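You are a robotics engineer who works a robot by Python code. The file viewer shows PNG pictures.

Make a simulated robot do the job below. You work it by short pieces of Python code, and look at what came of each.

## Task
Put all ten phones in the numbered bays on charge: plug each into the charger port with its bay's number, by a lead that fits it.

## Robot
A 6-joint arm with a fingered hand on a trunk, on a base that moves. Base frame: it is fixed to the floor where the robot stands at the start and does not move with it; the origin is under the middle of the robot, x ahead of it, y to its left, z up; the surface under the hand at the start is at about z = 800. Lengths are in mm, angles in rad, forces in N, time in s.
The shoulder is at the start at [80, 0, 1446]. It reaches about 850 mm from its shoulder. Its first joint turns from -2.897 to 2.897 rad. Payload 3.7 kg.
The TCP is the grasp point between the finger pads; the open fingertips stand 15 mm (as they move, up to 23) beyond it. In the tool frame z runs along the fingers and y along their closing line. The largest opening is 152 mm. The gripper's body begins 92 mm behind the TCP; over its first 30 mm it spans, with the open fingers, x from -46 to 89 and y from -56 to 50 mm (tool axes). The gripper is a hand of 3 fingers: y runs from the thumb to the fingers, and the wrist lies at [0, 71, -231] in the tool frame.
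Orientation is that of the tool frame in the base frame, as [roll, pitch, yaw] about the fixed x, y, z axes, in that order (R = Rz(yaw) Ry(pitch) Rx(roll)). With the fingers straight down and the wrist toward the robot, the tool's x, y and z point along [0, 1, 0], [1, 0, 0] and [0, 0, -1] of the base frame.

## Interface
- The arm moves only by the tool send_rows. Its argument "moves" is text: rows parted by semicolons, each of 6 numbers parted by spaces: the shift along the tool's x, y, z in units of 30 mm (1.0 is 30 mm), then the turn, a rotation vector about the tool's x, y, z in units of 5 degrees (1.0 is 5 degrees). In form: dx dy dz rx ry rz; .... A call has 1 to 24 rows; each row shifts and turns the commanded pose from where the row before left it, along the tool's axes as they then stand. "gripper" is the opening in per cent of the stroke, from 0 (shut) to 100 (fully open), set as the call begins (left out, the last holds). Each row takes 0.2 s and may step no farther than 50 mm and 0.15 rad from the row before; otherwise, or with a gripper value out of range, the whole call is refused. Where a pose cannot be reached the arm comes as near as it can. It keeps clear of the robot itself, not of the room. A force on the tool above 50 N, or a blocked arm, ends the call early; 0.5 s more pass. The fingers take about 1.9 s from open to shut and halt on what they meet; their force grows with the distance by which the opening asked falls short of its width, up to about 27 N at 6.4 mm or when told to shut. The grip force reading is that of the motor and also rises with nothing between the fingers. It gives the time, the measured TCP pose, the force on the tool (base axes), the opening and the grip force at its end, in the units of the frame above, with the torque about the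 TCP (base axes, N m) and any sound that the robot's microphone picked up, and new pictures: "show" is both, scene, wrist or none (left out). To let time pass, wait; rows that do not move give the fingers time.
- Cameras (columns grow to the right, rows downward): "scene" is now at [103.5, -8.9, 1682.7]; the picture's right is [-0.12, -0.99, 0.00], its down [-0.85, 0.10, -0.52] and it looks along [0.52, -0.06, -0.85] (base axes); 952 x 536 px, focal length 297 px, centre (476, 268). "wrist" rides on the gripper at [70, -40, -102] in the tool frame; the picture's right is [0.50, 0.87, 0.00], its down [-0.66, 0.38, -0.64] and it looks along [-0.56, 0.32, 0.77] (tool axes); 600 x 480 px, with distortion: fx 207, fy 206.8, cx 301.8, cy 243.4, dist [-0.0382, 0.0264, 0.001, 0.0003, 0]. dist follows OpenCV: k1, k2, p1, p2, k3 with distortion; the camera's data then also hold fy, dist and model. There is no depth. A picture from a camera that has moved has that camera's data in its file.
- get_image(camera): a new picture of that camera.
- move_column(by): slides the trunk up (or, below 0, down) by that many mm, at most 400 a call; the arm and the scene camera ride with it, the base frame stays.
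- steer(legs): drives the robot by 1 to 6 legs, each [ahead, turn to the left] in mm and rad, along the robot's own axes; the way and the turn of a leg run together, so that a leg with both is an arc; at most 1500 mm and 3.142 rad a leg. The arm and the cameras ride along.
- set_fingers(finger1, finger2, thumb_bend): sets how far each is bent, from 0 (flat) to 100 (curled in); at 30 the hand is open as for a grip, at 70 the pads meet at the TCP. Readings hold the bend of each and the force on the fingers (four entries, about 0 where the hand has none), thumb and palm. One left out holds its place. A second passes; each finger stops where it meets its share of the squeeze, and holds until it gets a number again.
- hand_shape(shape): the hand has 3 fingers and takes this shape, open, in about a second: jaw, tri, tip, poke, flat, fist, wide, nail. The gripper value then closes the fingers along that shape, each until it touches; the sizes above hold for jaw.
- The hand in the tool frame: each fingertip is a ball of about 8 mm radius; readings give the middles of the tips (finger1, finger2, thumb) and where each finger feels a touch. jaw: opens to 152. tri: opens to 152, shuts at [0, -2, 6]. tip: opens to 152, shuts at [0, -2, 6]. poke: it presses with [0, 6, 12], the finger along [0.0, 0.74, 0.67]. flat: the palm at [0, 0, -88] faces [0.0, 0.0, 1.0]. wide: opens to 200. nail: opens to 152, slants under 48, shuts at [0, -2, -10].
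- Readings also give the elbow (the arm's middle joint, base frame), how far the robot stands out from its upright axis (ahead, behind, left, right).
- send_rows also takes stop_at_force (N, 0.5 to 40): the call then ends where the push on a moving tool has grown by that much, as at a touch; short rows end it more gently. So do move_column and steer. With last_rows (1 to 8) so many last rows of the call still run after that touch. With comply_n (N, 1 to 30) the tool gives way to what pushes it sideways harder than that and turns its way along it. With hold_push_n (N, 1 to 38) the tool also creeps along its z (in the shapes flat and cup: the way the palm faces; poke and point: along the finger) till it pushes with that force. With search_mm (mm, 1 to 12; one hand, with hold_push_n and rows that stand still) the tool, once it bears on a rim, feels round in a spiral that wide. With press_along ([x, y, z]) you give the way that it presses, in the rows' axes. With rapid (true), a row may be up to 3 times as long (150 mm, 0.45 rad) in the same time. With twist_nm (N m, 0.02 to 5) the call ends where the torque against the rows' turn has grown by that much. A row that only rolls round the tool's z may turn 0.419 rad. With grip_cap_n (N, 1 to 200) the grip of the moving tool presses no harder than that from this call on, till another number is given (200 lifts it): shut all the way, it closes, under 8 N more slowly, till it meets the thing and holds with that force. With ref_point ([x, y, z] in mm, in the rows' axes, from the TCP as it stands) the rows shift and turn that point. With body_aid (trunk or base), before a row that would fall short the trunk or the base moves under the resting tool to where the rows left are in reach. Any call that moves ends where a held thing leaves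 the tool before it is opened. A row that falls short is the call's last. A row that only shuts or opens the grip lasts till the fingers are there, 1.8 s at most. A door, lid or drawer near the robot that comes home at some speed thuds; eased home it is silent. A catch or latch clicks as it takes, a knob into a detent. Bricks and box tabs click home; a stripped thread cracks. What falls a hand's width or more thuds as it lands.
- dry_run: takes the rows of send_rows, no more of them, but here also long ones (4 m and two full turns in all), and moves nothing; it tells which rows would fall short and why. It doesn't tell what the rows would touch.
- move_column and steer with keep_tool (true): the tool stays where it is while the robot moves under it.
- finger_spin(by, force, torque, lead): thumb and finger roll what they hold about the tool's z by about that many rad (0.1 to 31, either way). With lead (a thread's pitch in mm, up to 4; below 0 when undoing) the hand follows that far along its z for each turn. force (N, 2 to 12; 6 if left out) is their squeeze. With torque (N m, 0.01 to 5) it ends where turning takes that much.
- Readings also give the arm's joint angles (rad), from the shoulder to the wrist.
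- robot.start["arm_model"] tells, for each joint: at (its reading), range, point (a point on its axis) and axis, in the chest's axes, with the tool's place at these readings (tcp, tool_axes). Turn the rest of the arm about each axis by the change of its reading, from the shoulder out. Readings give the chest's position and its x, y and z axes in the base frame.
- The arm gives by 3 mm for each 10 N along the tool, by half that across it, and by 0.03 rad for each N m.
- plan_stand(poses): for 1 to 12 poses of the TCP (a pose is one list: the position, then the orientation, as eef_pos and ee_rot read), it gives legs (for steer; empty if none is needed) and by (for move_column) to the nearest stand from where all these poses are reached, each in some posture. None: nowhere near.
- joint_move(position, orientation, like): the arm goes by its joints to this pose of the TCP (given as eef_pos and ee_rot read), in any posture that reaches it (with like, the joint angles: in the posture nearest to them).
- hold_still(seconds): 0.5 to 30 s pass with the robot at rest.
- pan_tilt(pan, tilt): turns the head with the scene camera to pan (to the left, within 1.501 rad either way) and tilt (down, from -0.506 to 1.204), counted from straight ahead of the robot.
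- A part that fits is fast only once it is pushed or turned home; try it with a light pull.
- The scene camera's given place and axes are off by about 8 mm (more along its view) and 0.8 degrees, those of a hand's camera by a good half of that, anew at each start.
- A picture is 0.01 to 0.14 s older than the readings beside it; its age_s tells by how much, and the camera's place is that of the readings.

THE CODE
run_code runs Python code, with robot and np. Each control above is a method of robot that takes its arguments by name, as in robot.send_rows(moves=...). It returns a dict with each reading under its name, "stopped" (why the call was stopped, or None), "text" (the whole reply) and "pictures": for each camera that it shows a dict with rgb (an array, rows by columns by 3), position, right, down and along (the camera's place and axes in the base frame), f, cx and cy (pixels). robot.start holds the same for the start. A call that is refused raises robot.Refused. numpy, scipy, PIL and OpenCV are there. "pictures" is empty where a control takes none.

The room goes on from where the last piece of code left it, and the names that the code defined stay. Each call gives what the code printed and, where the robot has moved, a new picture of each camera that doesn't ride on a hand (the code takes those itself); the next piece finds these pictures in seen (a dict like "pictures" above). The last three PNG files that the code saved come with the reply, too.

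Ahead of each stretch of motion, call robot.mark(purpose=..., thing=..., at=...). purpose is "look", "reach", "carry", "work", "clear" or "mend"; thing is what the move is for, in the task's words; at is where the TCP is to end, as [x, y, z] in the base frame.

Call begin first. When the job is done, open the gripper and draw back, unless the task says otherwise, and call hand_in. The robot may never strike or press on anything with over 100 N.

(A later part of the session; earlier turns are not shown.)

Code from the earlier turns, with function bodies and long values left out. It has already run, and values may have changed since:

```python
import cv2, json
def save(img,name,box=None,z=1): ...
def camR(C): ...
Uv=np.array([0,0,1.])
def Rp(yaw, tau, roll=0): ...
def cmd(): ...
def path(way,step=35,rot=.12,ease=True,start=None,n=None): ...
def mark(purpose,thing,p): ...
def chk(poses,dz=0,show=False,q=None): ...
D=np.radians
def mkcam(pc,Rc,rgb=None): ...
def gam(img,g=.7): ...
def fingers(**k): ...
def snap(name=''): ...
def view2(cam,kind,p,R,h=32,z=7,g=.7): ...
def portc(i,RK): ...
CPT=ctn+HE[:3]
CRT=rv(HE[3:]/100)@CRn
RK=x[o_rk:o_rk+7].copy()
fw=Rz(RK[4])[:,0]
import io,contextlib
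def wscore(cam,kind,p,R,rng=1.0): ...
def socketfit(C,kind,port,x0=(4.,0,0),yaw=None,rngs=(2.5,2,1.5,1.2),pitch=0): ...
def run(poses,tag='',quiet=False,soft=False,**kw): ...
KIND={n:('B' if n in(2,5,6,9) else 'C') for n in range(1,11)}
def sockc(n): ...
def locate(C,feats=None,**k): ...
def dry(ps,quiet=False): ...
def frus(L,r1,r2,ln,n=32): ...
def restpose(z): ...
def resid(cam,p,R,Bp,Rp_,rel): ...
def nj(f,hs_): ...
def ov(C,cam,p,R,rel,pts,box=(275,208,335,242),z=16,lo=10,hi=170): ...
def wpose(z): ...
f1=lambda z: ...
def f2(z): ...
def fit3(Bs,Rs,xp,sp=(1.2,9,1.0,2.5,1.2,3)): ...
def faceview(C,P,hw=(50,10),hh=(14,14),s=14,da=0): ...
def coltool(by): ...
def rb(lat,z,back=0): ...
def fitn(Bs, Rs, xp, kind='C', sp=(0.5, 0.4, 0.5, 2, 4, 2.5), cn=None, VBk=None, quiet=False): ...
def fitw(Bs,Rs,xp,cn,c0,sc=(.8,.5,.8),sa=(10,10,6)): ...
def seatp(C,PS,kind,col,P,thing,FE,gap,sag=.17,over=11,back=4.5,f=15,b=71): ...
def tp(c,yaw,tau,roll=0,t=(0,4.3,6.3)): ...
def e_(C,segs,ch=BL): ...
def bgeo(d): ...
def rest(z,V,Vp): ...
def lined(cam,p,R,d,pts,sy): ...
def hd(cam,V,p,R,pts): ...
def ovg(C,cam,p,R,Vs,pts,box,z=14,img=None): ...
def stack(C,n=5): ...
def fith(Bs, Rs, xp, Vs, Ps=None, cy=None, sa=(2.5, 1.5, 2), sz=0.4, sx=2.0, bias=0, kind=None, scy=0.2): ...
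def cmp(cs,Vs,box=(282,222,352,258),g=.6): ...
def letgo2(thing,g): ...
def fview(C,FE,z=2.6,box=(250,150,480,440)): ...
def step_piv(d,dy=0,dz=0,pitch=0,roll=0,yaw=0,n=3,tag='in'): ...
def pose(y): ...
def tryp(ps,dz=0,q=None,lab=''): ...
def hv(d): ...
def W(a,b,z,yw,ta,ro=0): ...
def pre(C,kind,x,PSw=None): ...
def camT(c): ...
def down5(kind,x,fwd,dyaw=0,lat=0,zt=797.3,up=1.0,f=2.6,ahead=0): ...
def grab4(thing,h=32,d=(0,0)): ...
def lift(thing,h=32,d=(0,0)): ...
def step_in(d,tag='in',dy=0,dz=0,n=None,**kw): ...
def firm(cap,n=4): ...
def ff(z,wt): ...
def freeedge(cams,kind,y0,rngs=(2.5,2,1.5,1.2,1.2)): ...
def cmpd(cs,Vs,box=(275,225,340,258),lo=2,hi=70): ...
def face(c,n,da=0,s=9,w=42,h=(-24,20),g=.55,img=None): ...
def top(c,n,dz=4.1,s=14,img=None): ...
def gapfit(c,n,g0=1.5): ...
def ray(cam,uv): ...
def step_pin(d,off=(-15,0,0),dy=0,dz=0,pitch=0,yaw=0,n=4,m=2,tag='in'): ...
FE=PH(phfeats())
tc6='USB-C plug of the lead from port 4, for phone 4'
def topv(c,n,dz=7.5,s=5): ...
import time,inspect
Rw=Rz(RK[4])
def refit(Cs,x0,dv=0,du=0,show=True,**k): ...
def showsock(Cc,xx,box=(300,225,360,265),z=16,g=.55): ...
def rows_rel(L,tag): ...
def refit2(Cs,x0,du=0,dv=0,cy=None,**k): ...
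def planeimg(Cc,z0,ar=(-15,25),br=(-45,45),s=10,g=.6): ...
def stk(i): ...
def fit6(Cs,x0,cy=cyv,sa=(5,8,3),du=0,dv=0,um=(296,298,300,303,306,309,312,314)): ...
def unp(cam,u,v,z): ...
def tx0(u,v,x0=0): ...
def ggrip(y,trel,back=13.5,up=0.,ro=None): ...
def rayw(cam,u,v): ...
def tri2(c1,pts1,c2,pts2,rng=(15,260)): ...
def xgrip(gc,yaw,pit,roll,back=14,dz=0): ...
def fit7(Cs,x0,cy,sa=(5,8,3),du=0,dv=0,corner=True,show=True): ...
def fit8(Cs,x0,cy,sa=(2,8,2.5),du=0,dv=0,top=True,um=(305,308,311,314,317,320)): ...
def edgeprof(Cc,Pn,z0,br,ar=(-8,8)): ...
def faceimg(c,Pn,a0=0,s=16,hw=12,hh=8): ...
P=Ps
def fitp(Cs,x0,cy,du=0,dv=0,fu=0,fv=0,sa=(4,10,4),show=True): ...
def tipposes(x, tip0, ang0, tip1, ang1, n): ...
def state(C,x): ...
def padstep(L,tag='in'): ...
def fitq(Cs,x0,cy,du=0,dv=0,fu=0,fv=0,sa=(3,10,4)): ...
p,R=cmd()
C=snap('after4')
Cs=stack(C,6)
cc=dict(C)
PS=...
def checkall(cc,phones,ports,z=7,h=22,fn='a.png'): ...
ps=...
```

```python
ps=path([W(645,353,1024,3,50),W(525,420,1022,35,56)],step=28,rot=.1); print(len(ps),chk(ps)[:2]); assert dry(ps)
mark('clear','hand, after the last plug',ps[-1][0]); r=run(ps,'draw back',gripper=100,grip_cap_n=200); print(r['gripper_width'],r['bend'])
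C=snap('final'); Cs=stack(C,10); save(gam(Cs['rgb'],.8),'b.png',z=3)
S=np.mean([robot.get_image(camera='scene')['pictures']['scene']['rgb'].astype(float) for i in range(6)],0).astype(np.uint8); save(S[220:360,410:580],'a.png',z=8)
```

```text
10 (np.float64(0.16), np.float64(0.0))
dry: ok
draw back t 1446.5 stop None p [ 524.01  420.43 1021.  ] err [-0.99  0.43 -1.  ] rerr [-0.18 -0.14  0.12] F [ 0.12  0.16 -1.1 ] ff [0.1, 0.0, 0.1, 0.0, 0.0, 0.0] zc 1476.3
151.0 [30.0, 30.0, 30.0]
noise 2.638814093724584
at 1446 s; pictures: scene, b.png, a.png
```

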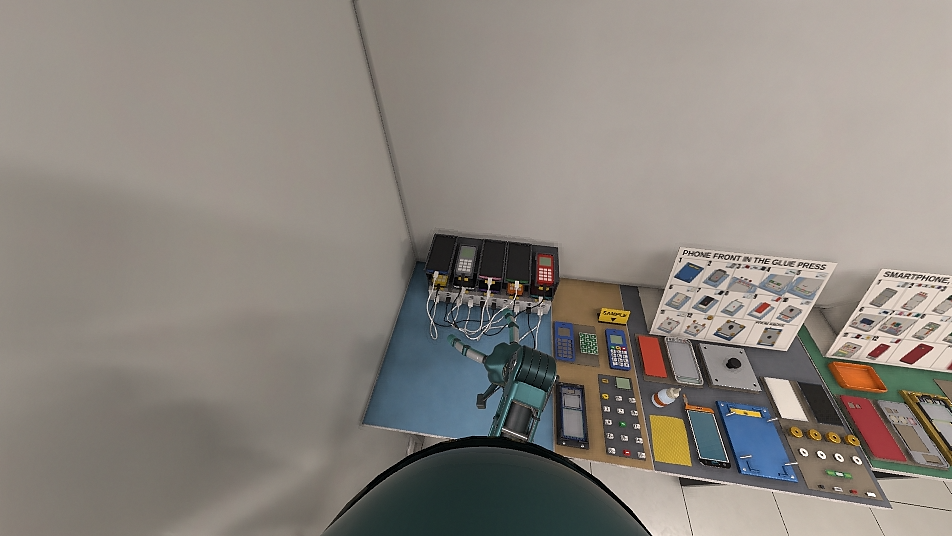

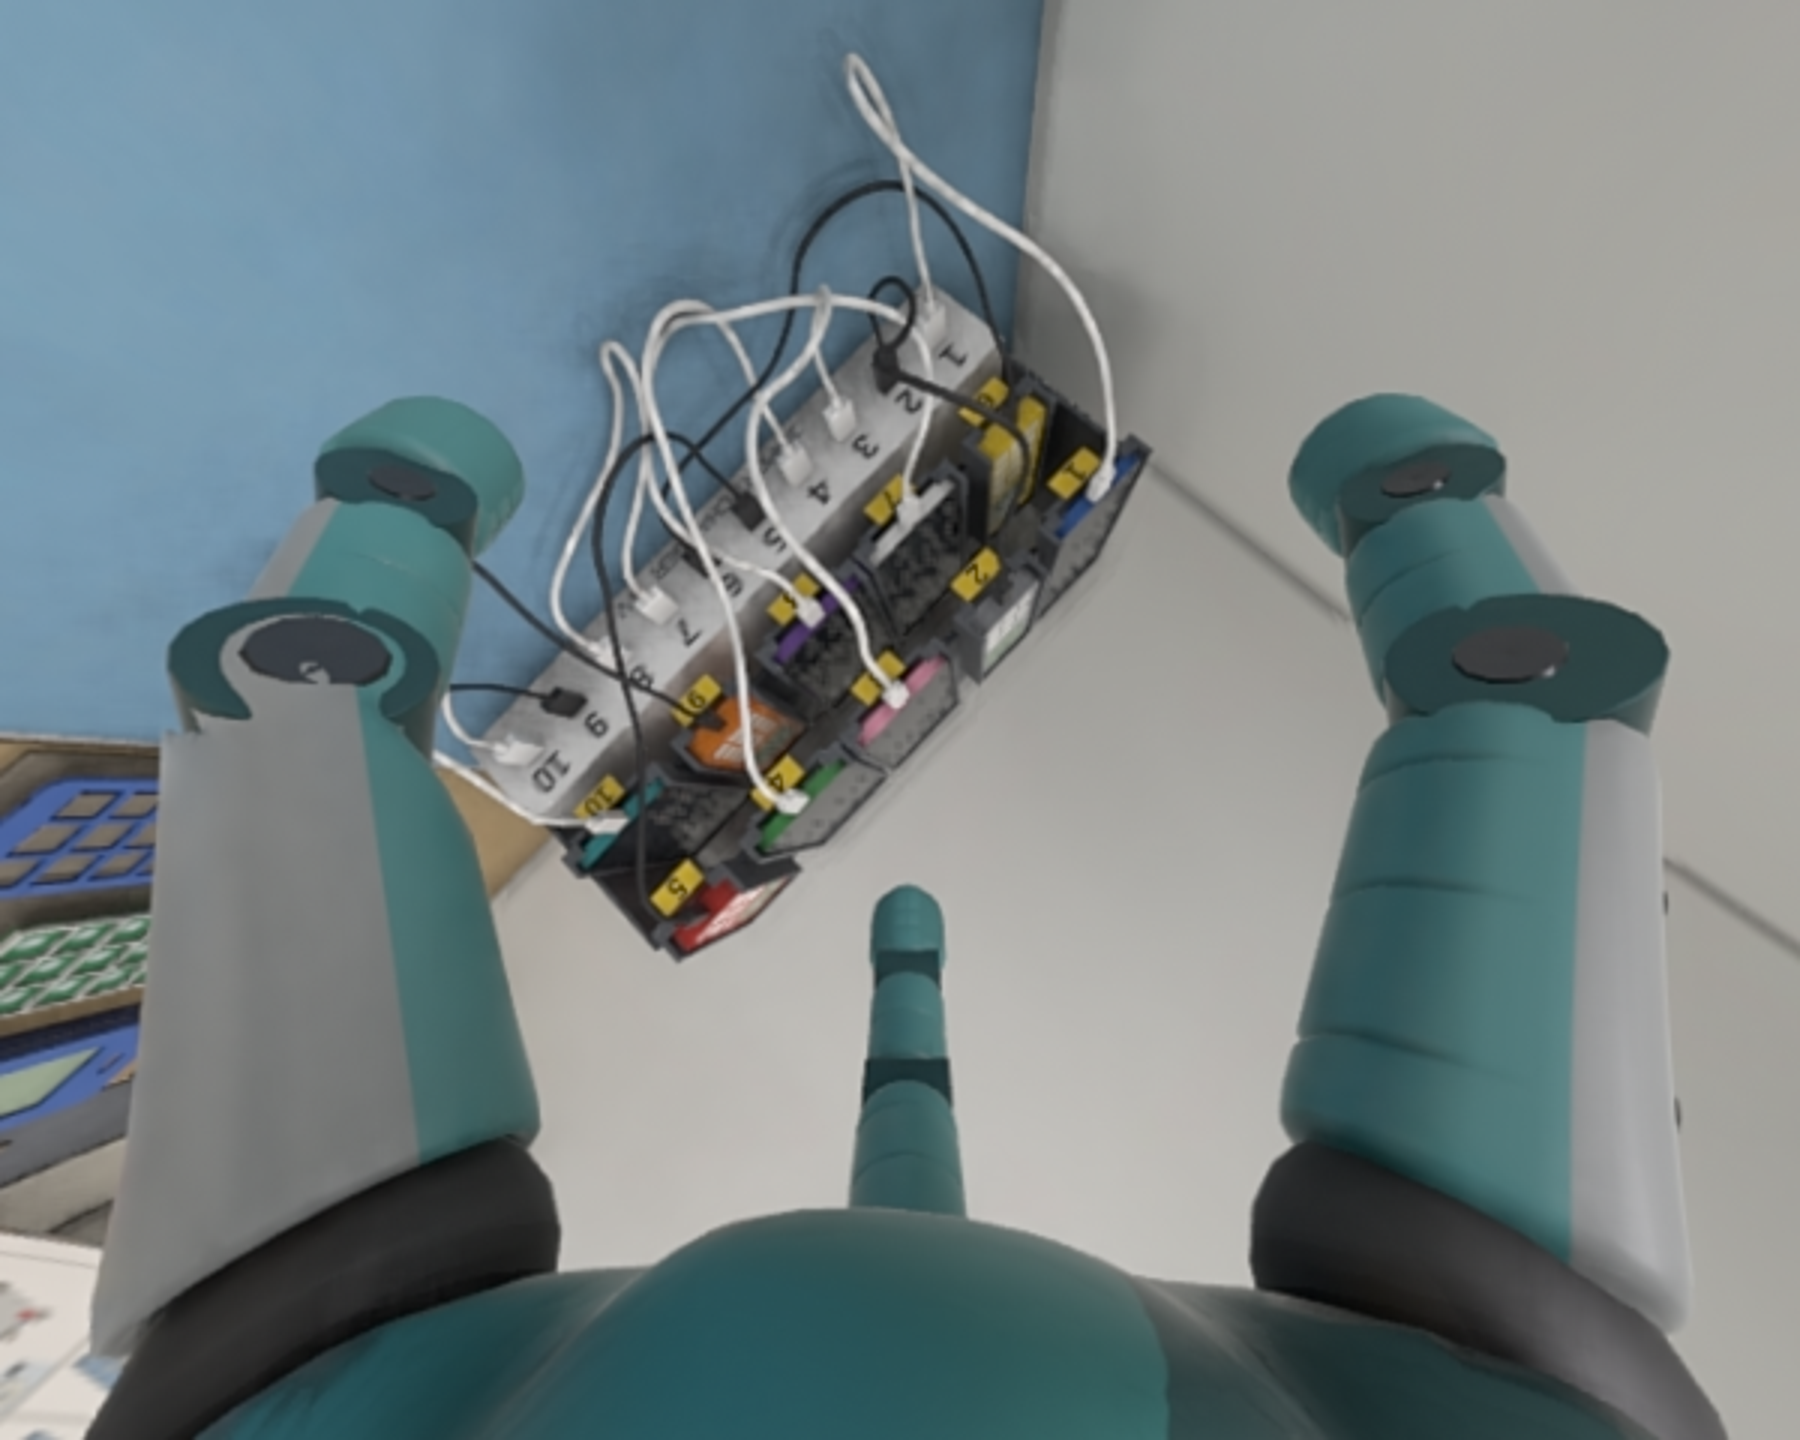

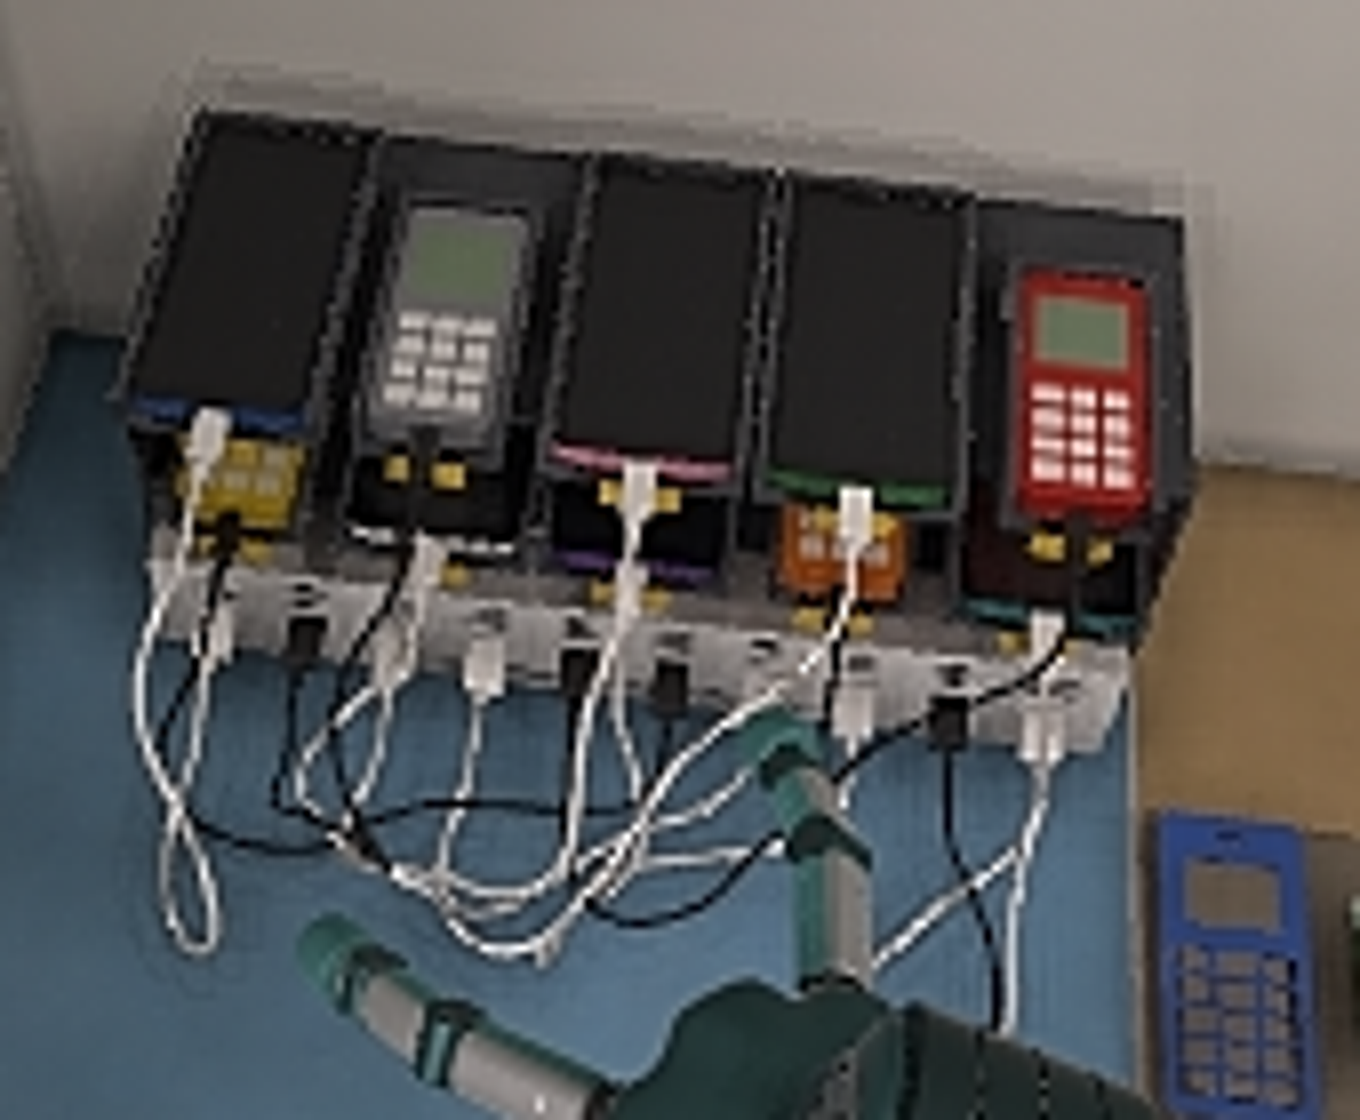

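```python
from PIL import Image
import numpy as np
for cam in ("scene","wrist"):
    r = robot.get_image(camera=cam)
    p = r["pictures"][cam] if "pictures" in r else r
    im = Image.fromarray(np.asarray(p["rgb"]).astype(np.uint8))
    im = im.resize((im.width*2, im.height*2), Image.LANCZOS)
    im.save(f"final_{cam}.png")
    print(cam, im.size)
print(r.get("text","")[:800])
```

```text
scene (1904, 1072)
wrist (1200, 960)
taken
at 1446 s; pictures: final_scene.png, final_wrist.png
```

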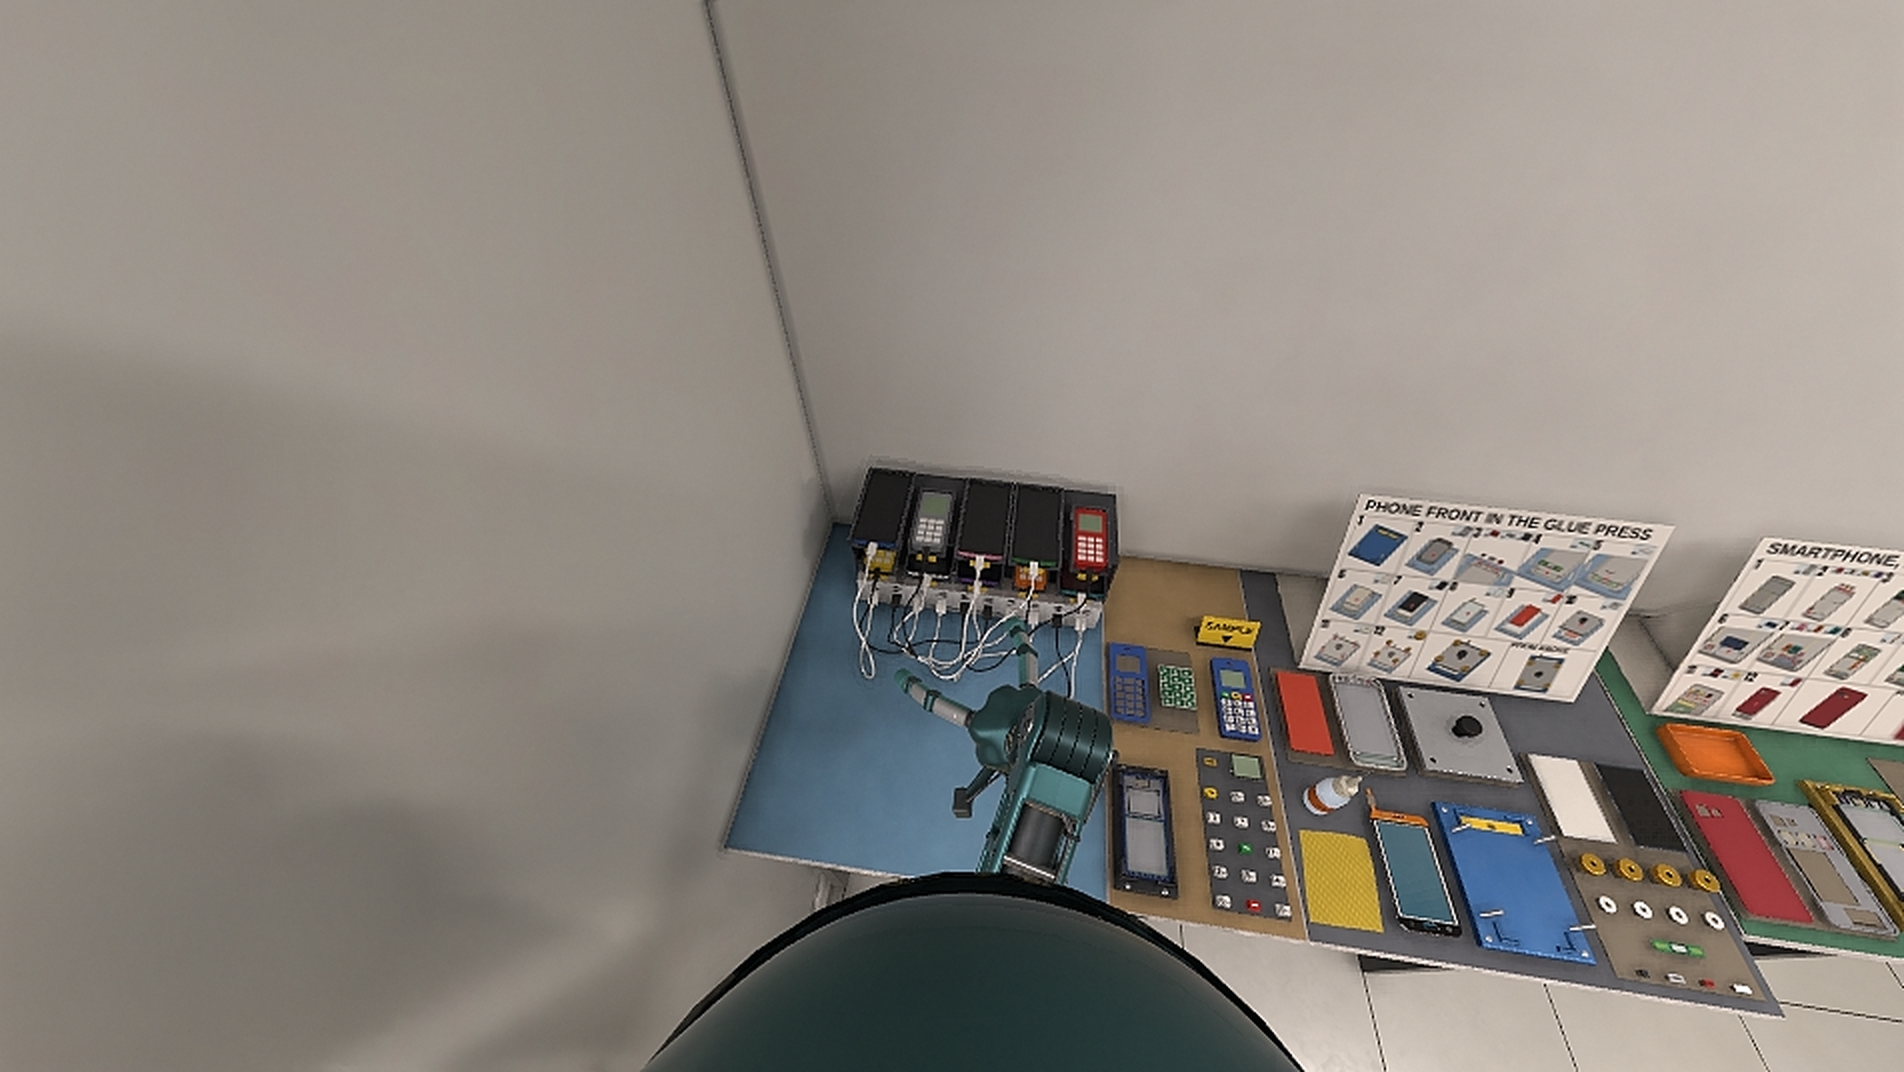

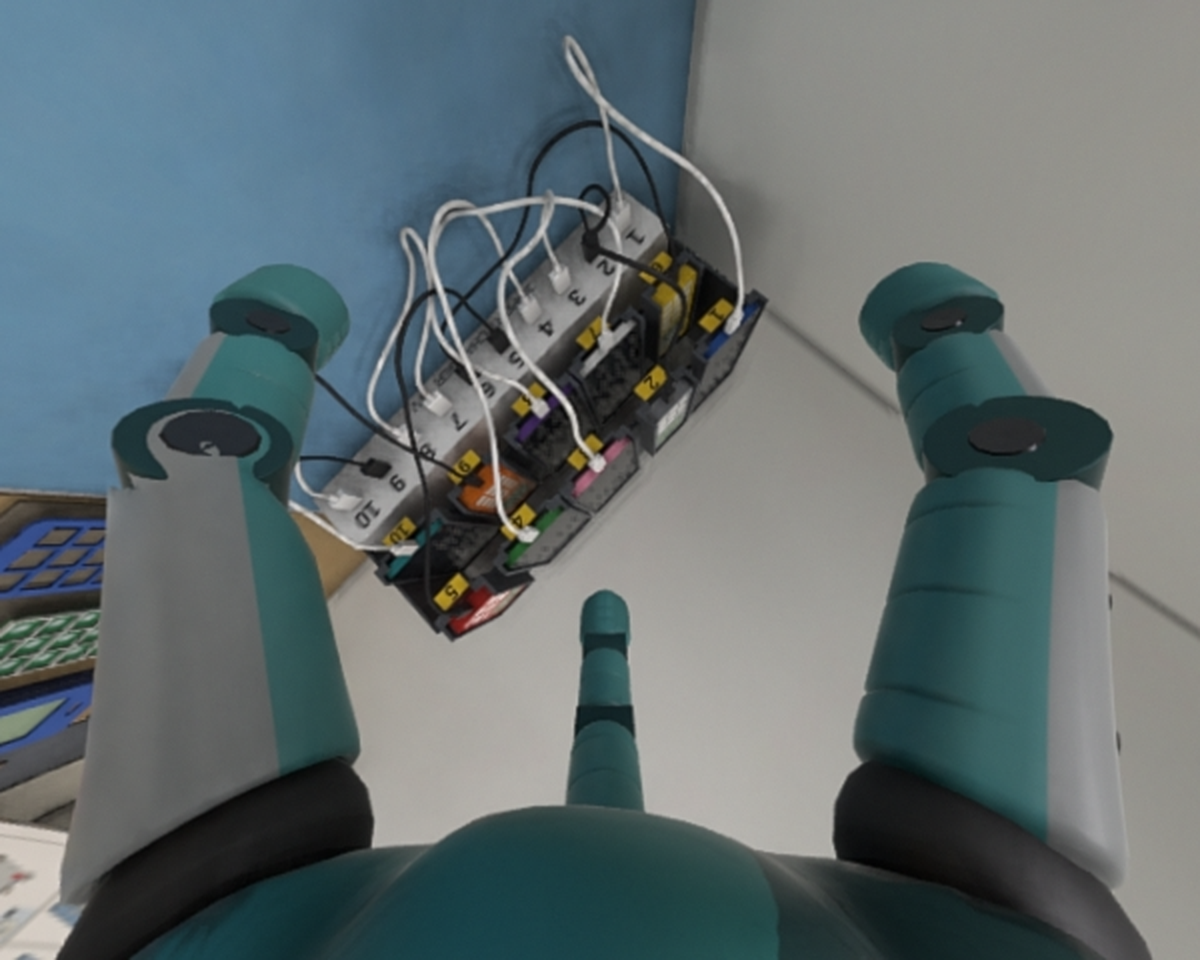

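```python
def avg(cam,n=8):
    a=[]
    for i in range(n):
        r=robot.get_image(camera=cam)
        p=r["pictures"][cam] if "pictures" in r else r
        a.append(np.asarray(p["rgb"]).astype(float))
    return np.mean(a,0)
W=avg("wrist"); S=avg("scene")
def sv(a,box,k,name,g=0.6,rot=0):
    c=(255*(a[box[1]:box[3],box[0]:box[2]]/255)**g).clip(0,255).astype(np.uint8)
    im=Image.fromarray(c); im=im.resize((im.width*k,im.height*k),Image.BICUBIC)
    if rot: im=im.rotate(rot,Image.BICUBIC,expand=True)
    im.save(name)
sv(W,(130,10,400,330),4,"final_wz.png",0.55)
sv(S,(410,220,575,355),8,"final_sz.png",0.55)
```

```text
at 1446 s; pictures: final_wz.png, final_sz.png
```

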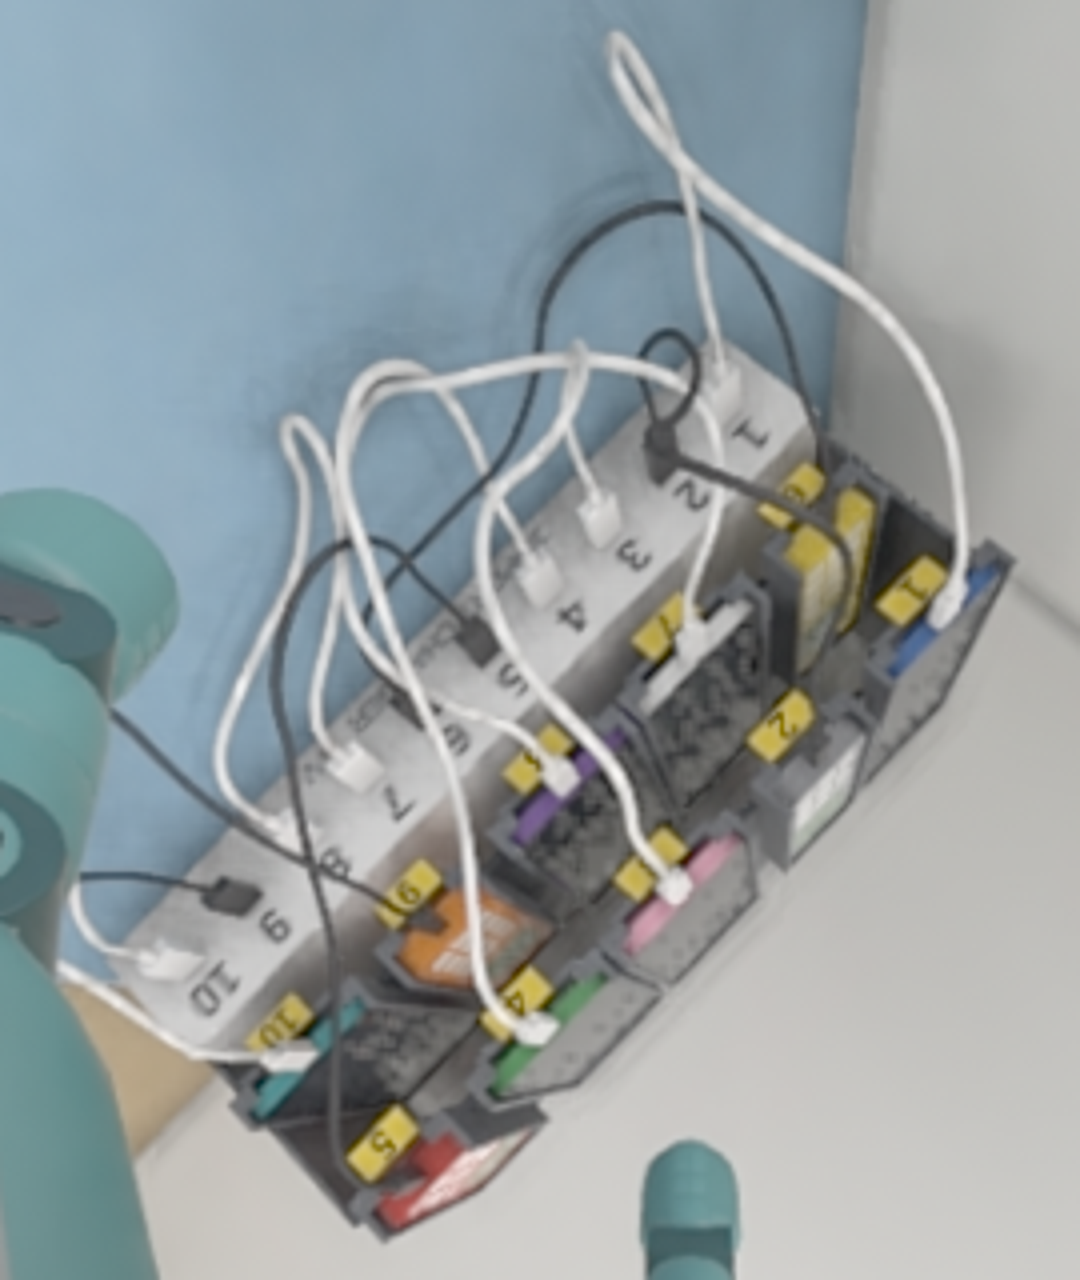

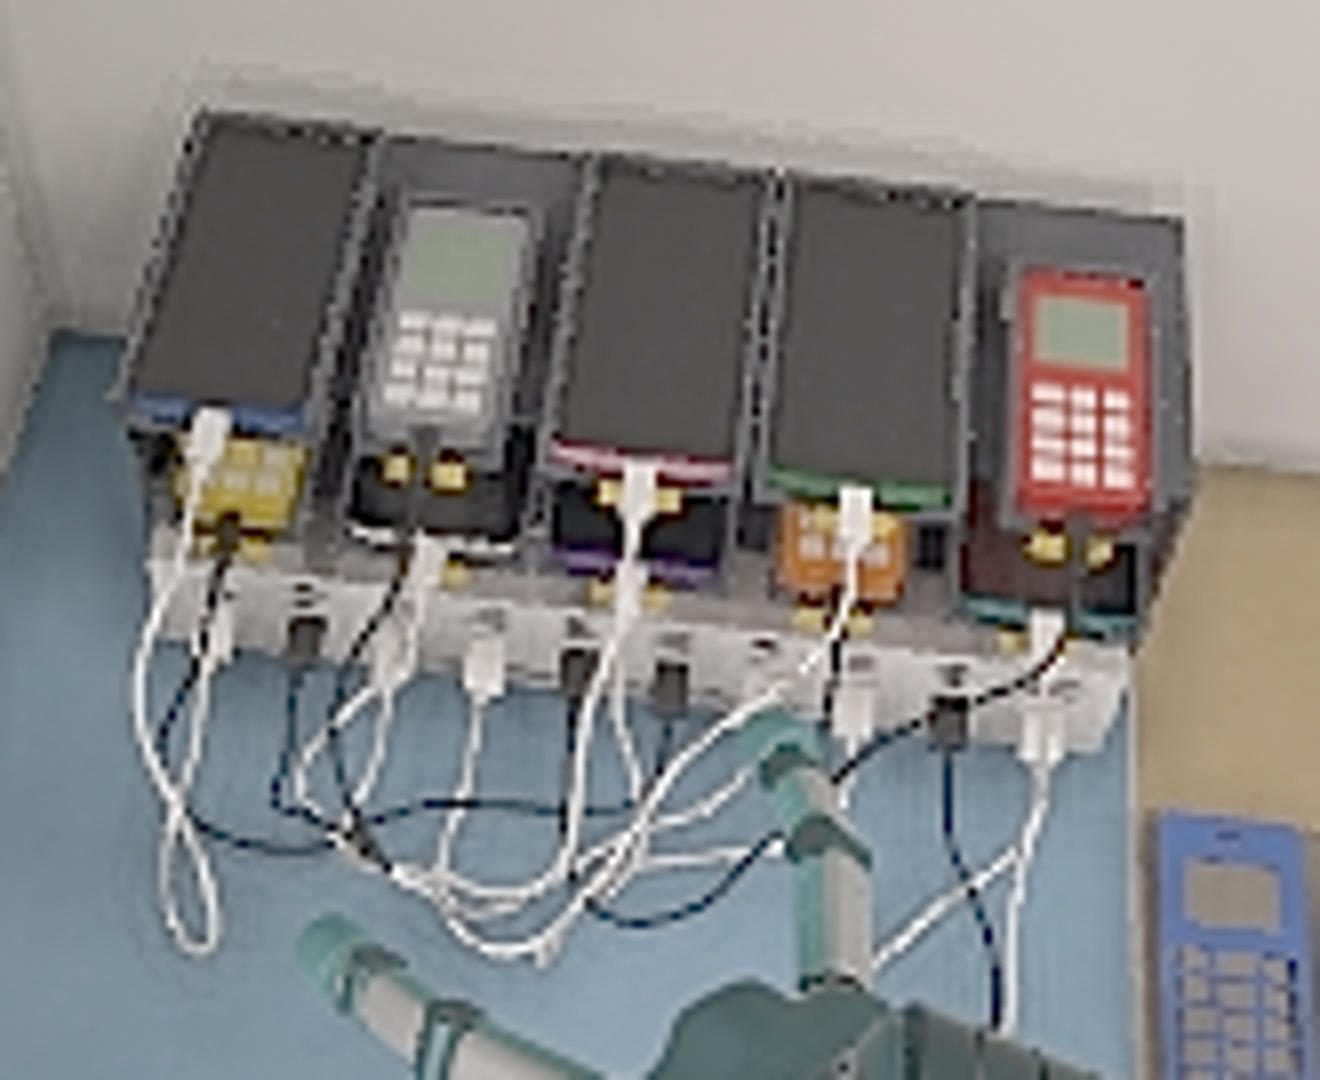

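Request:
hand_in()

```text
Handed in.
```

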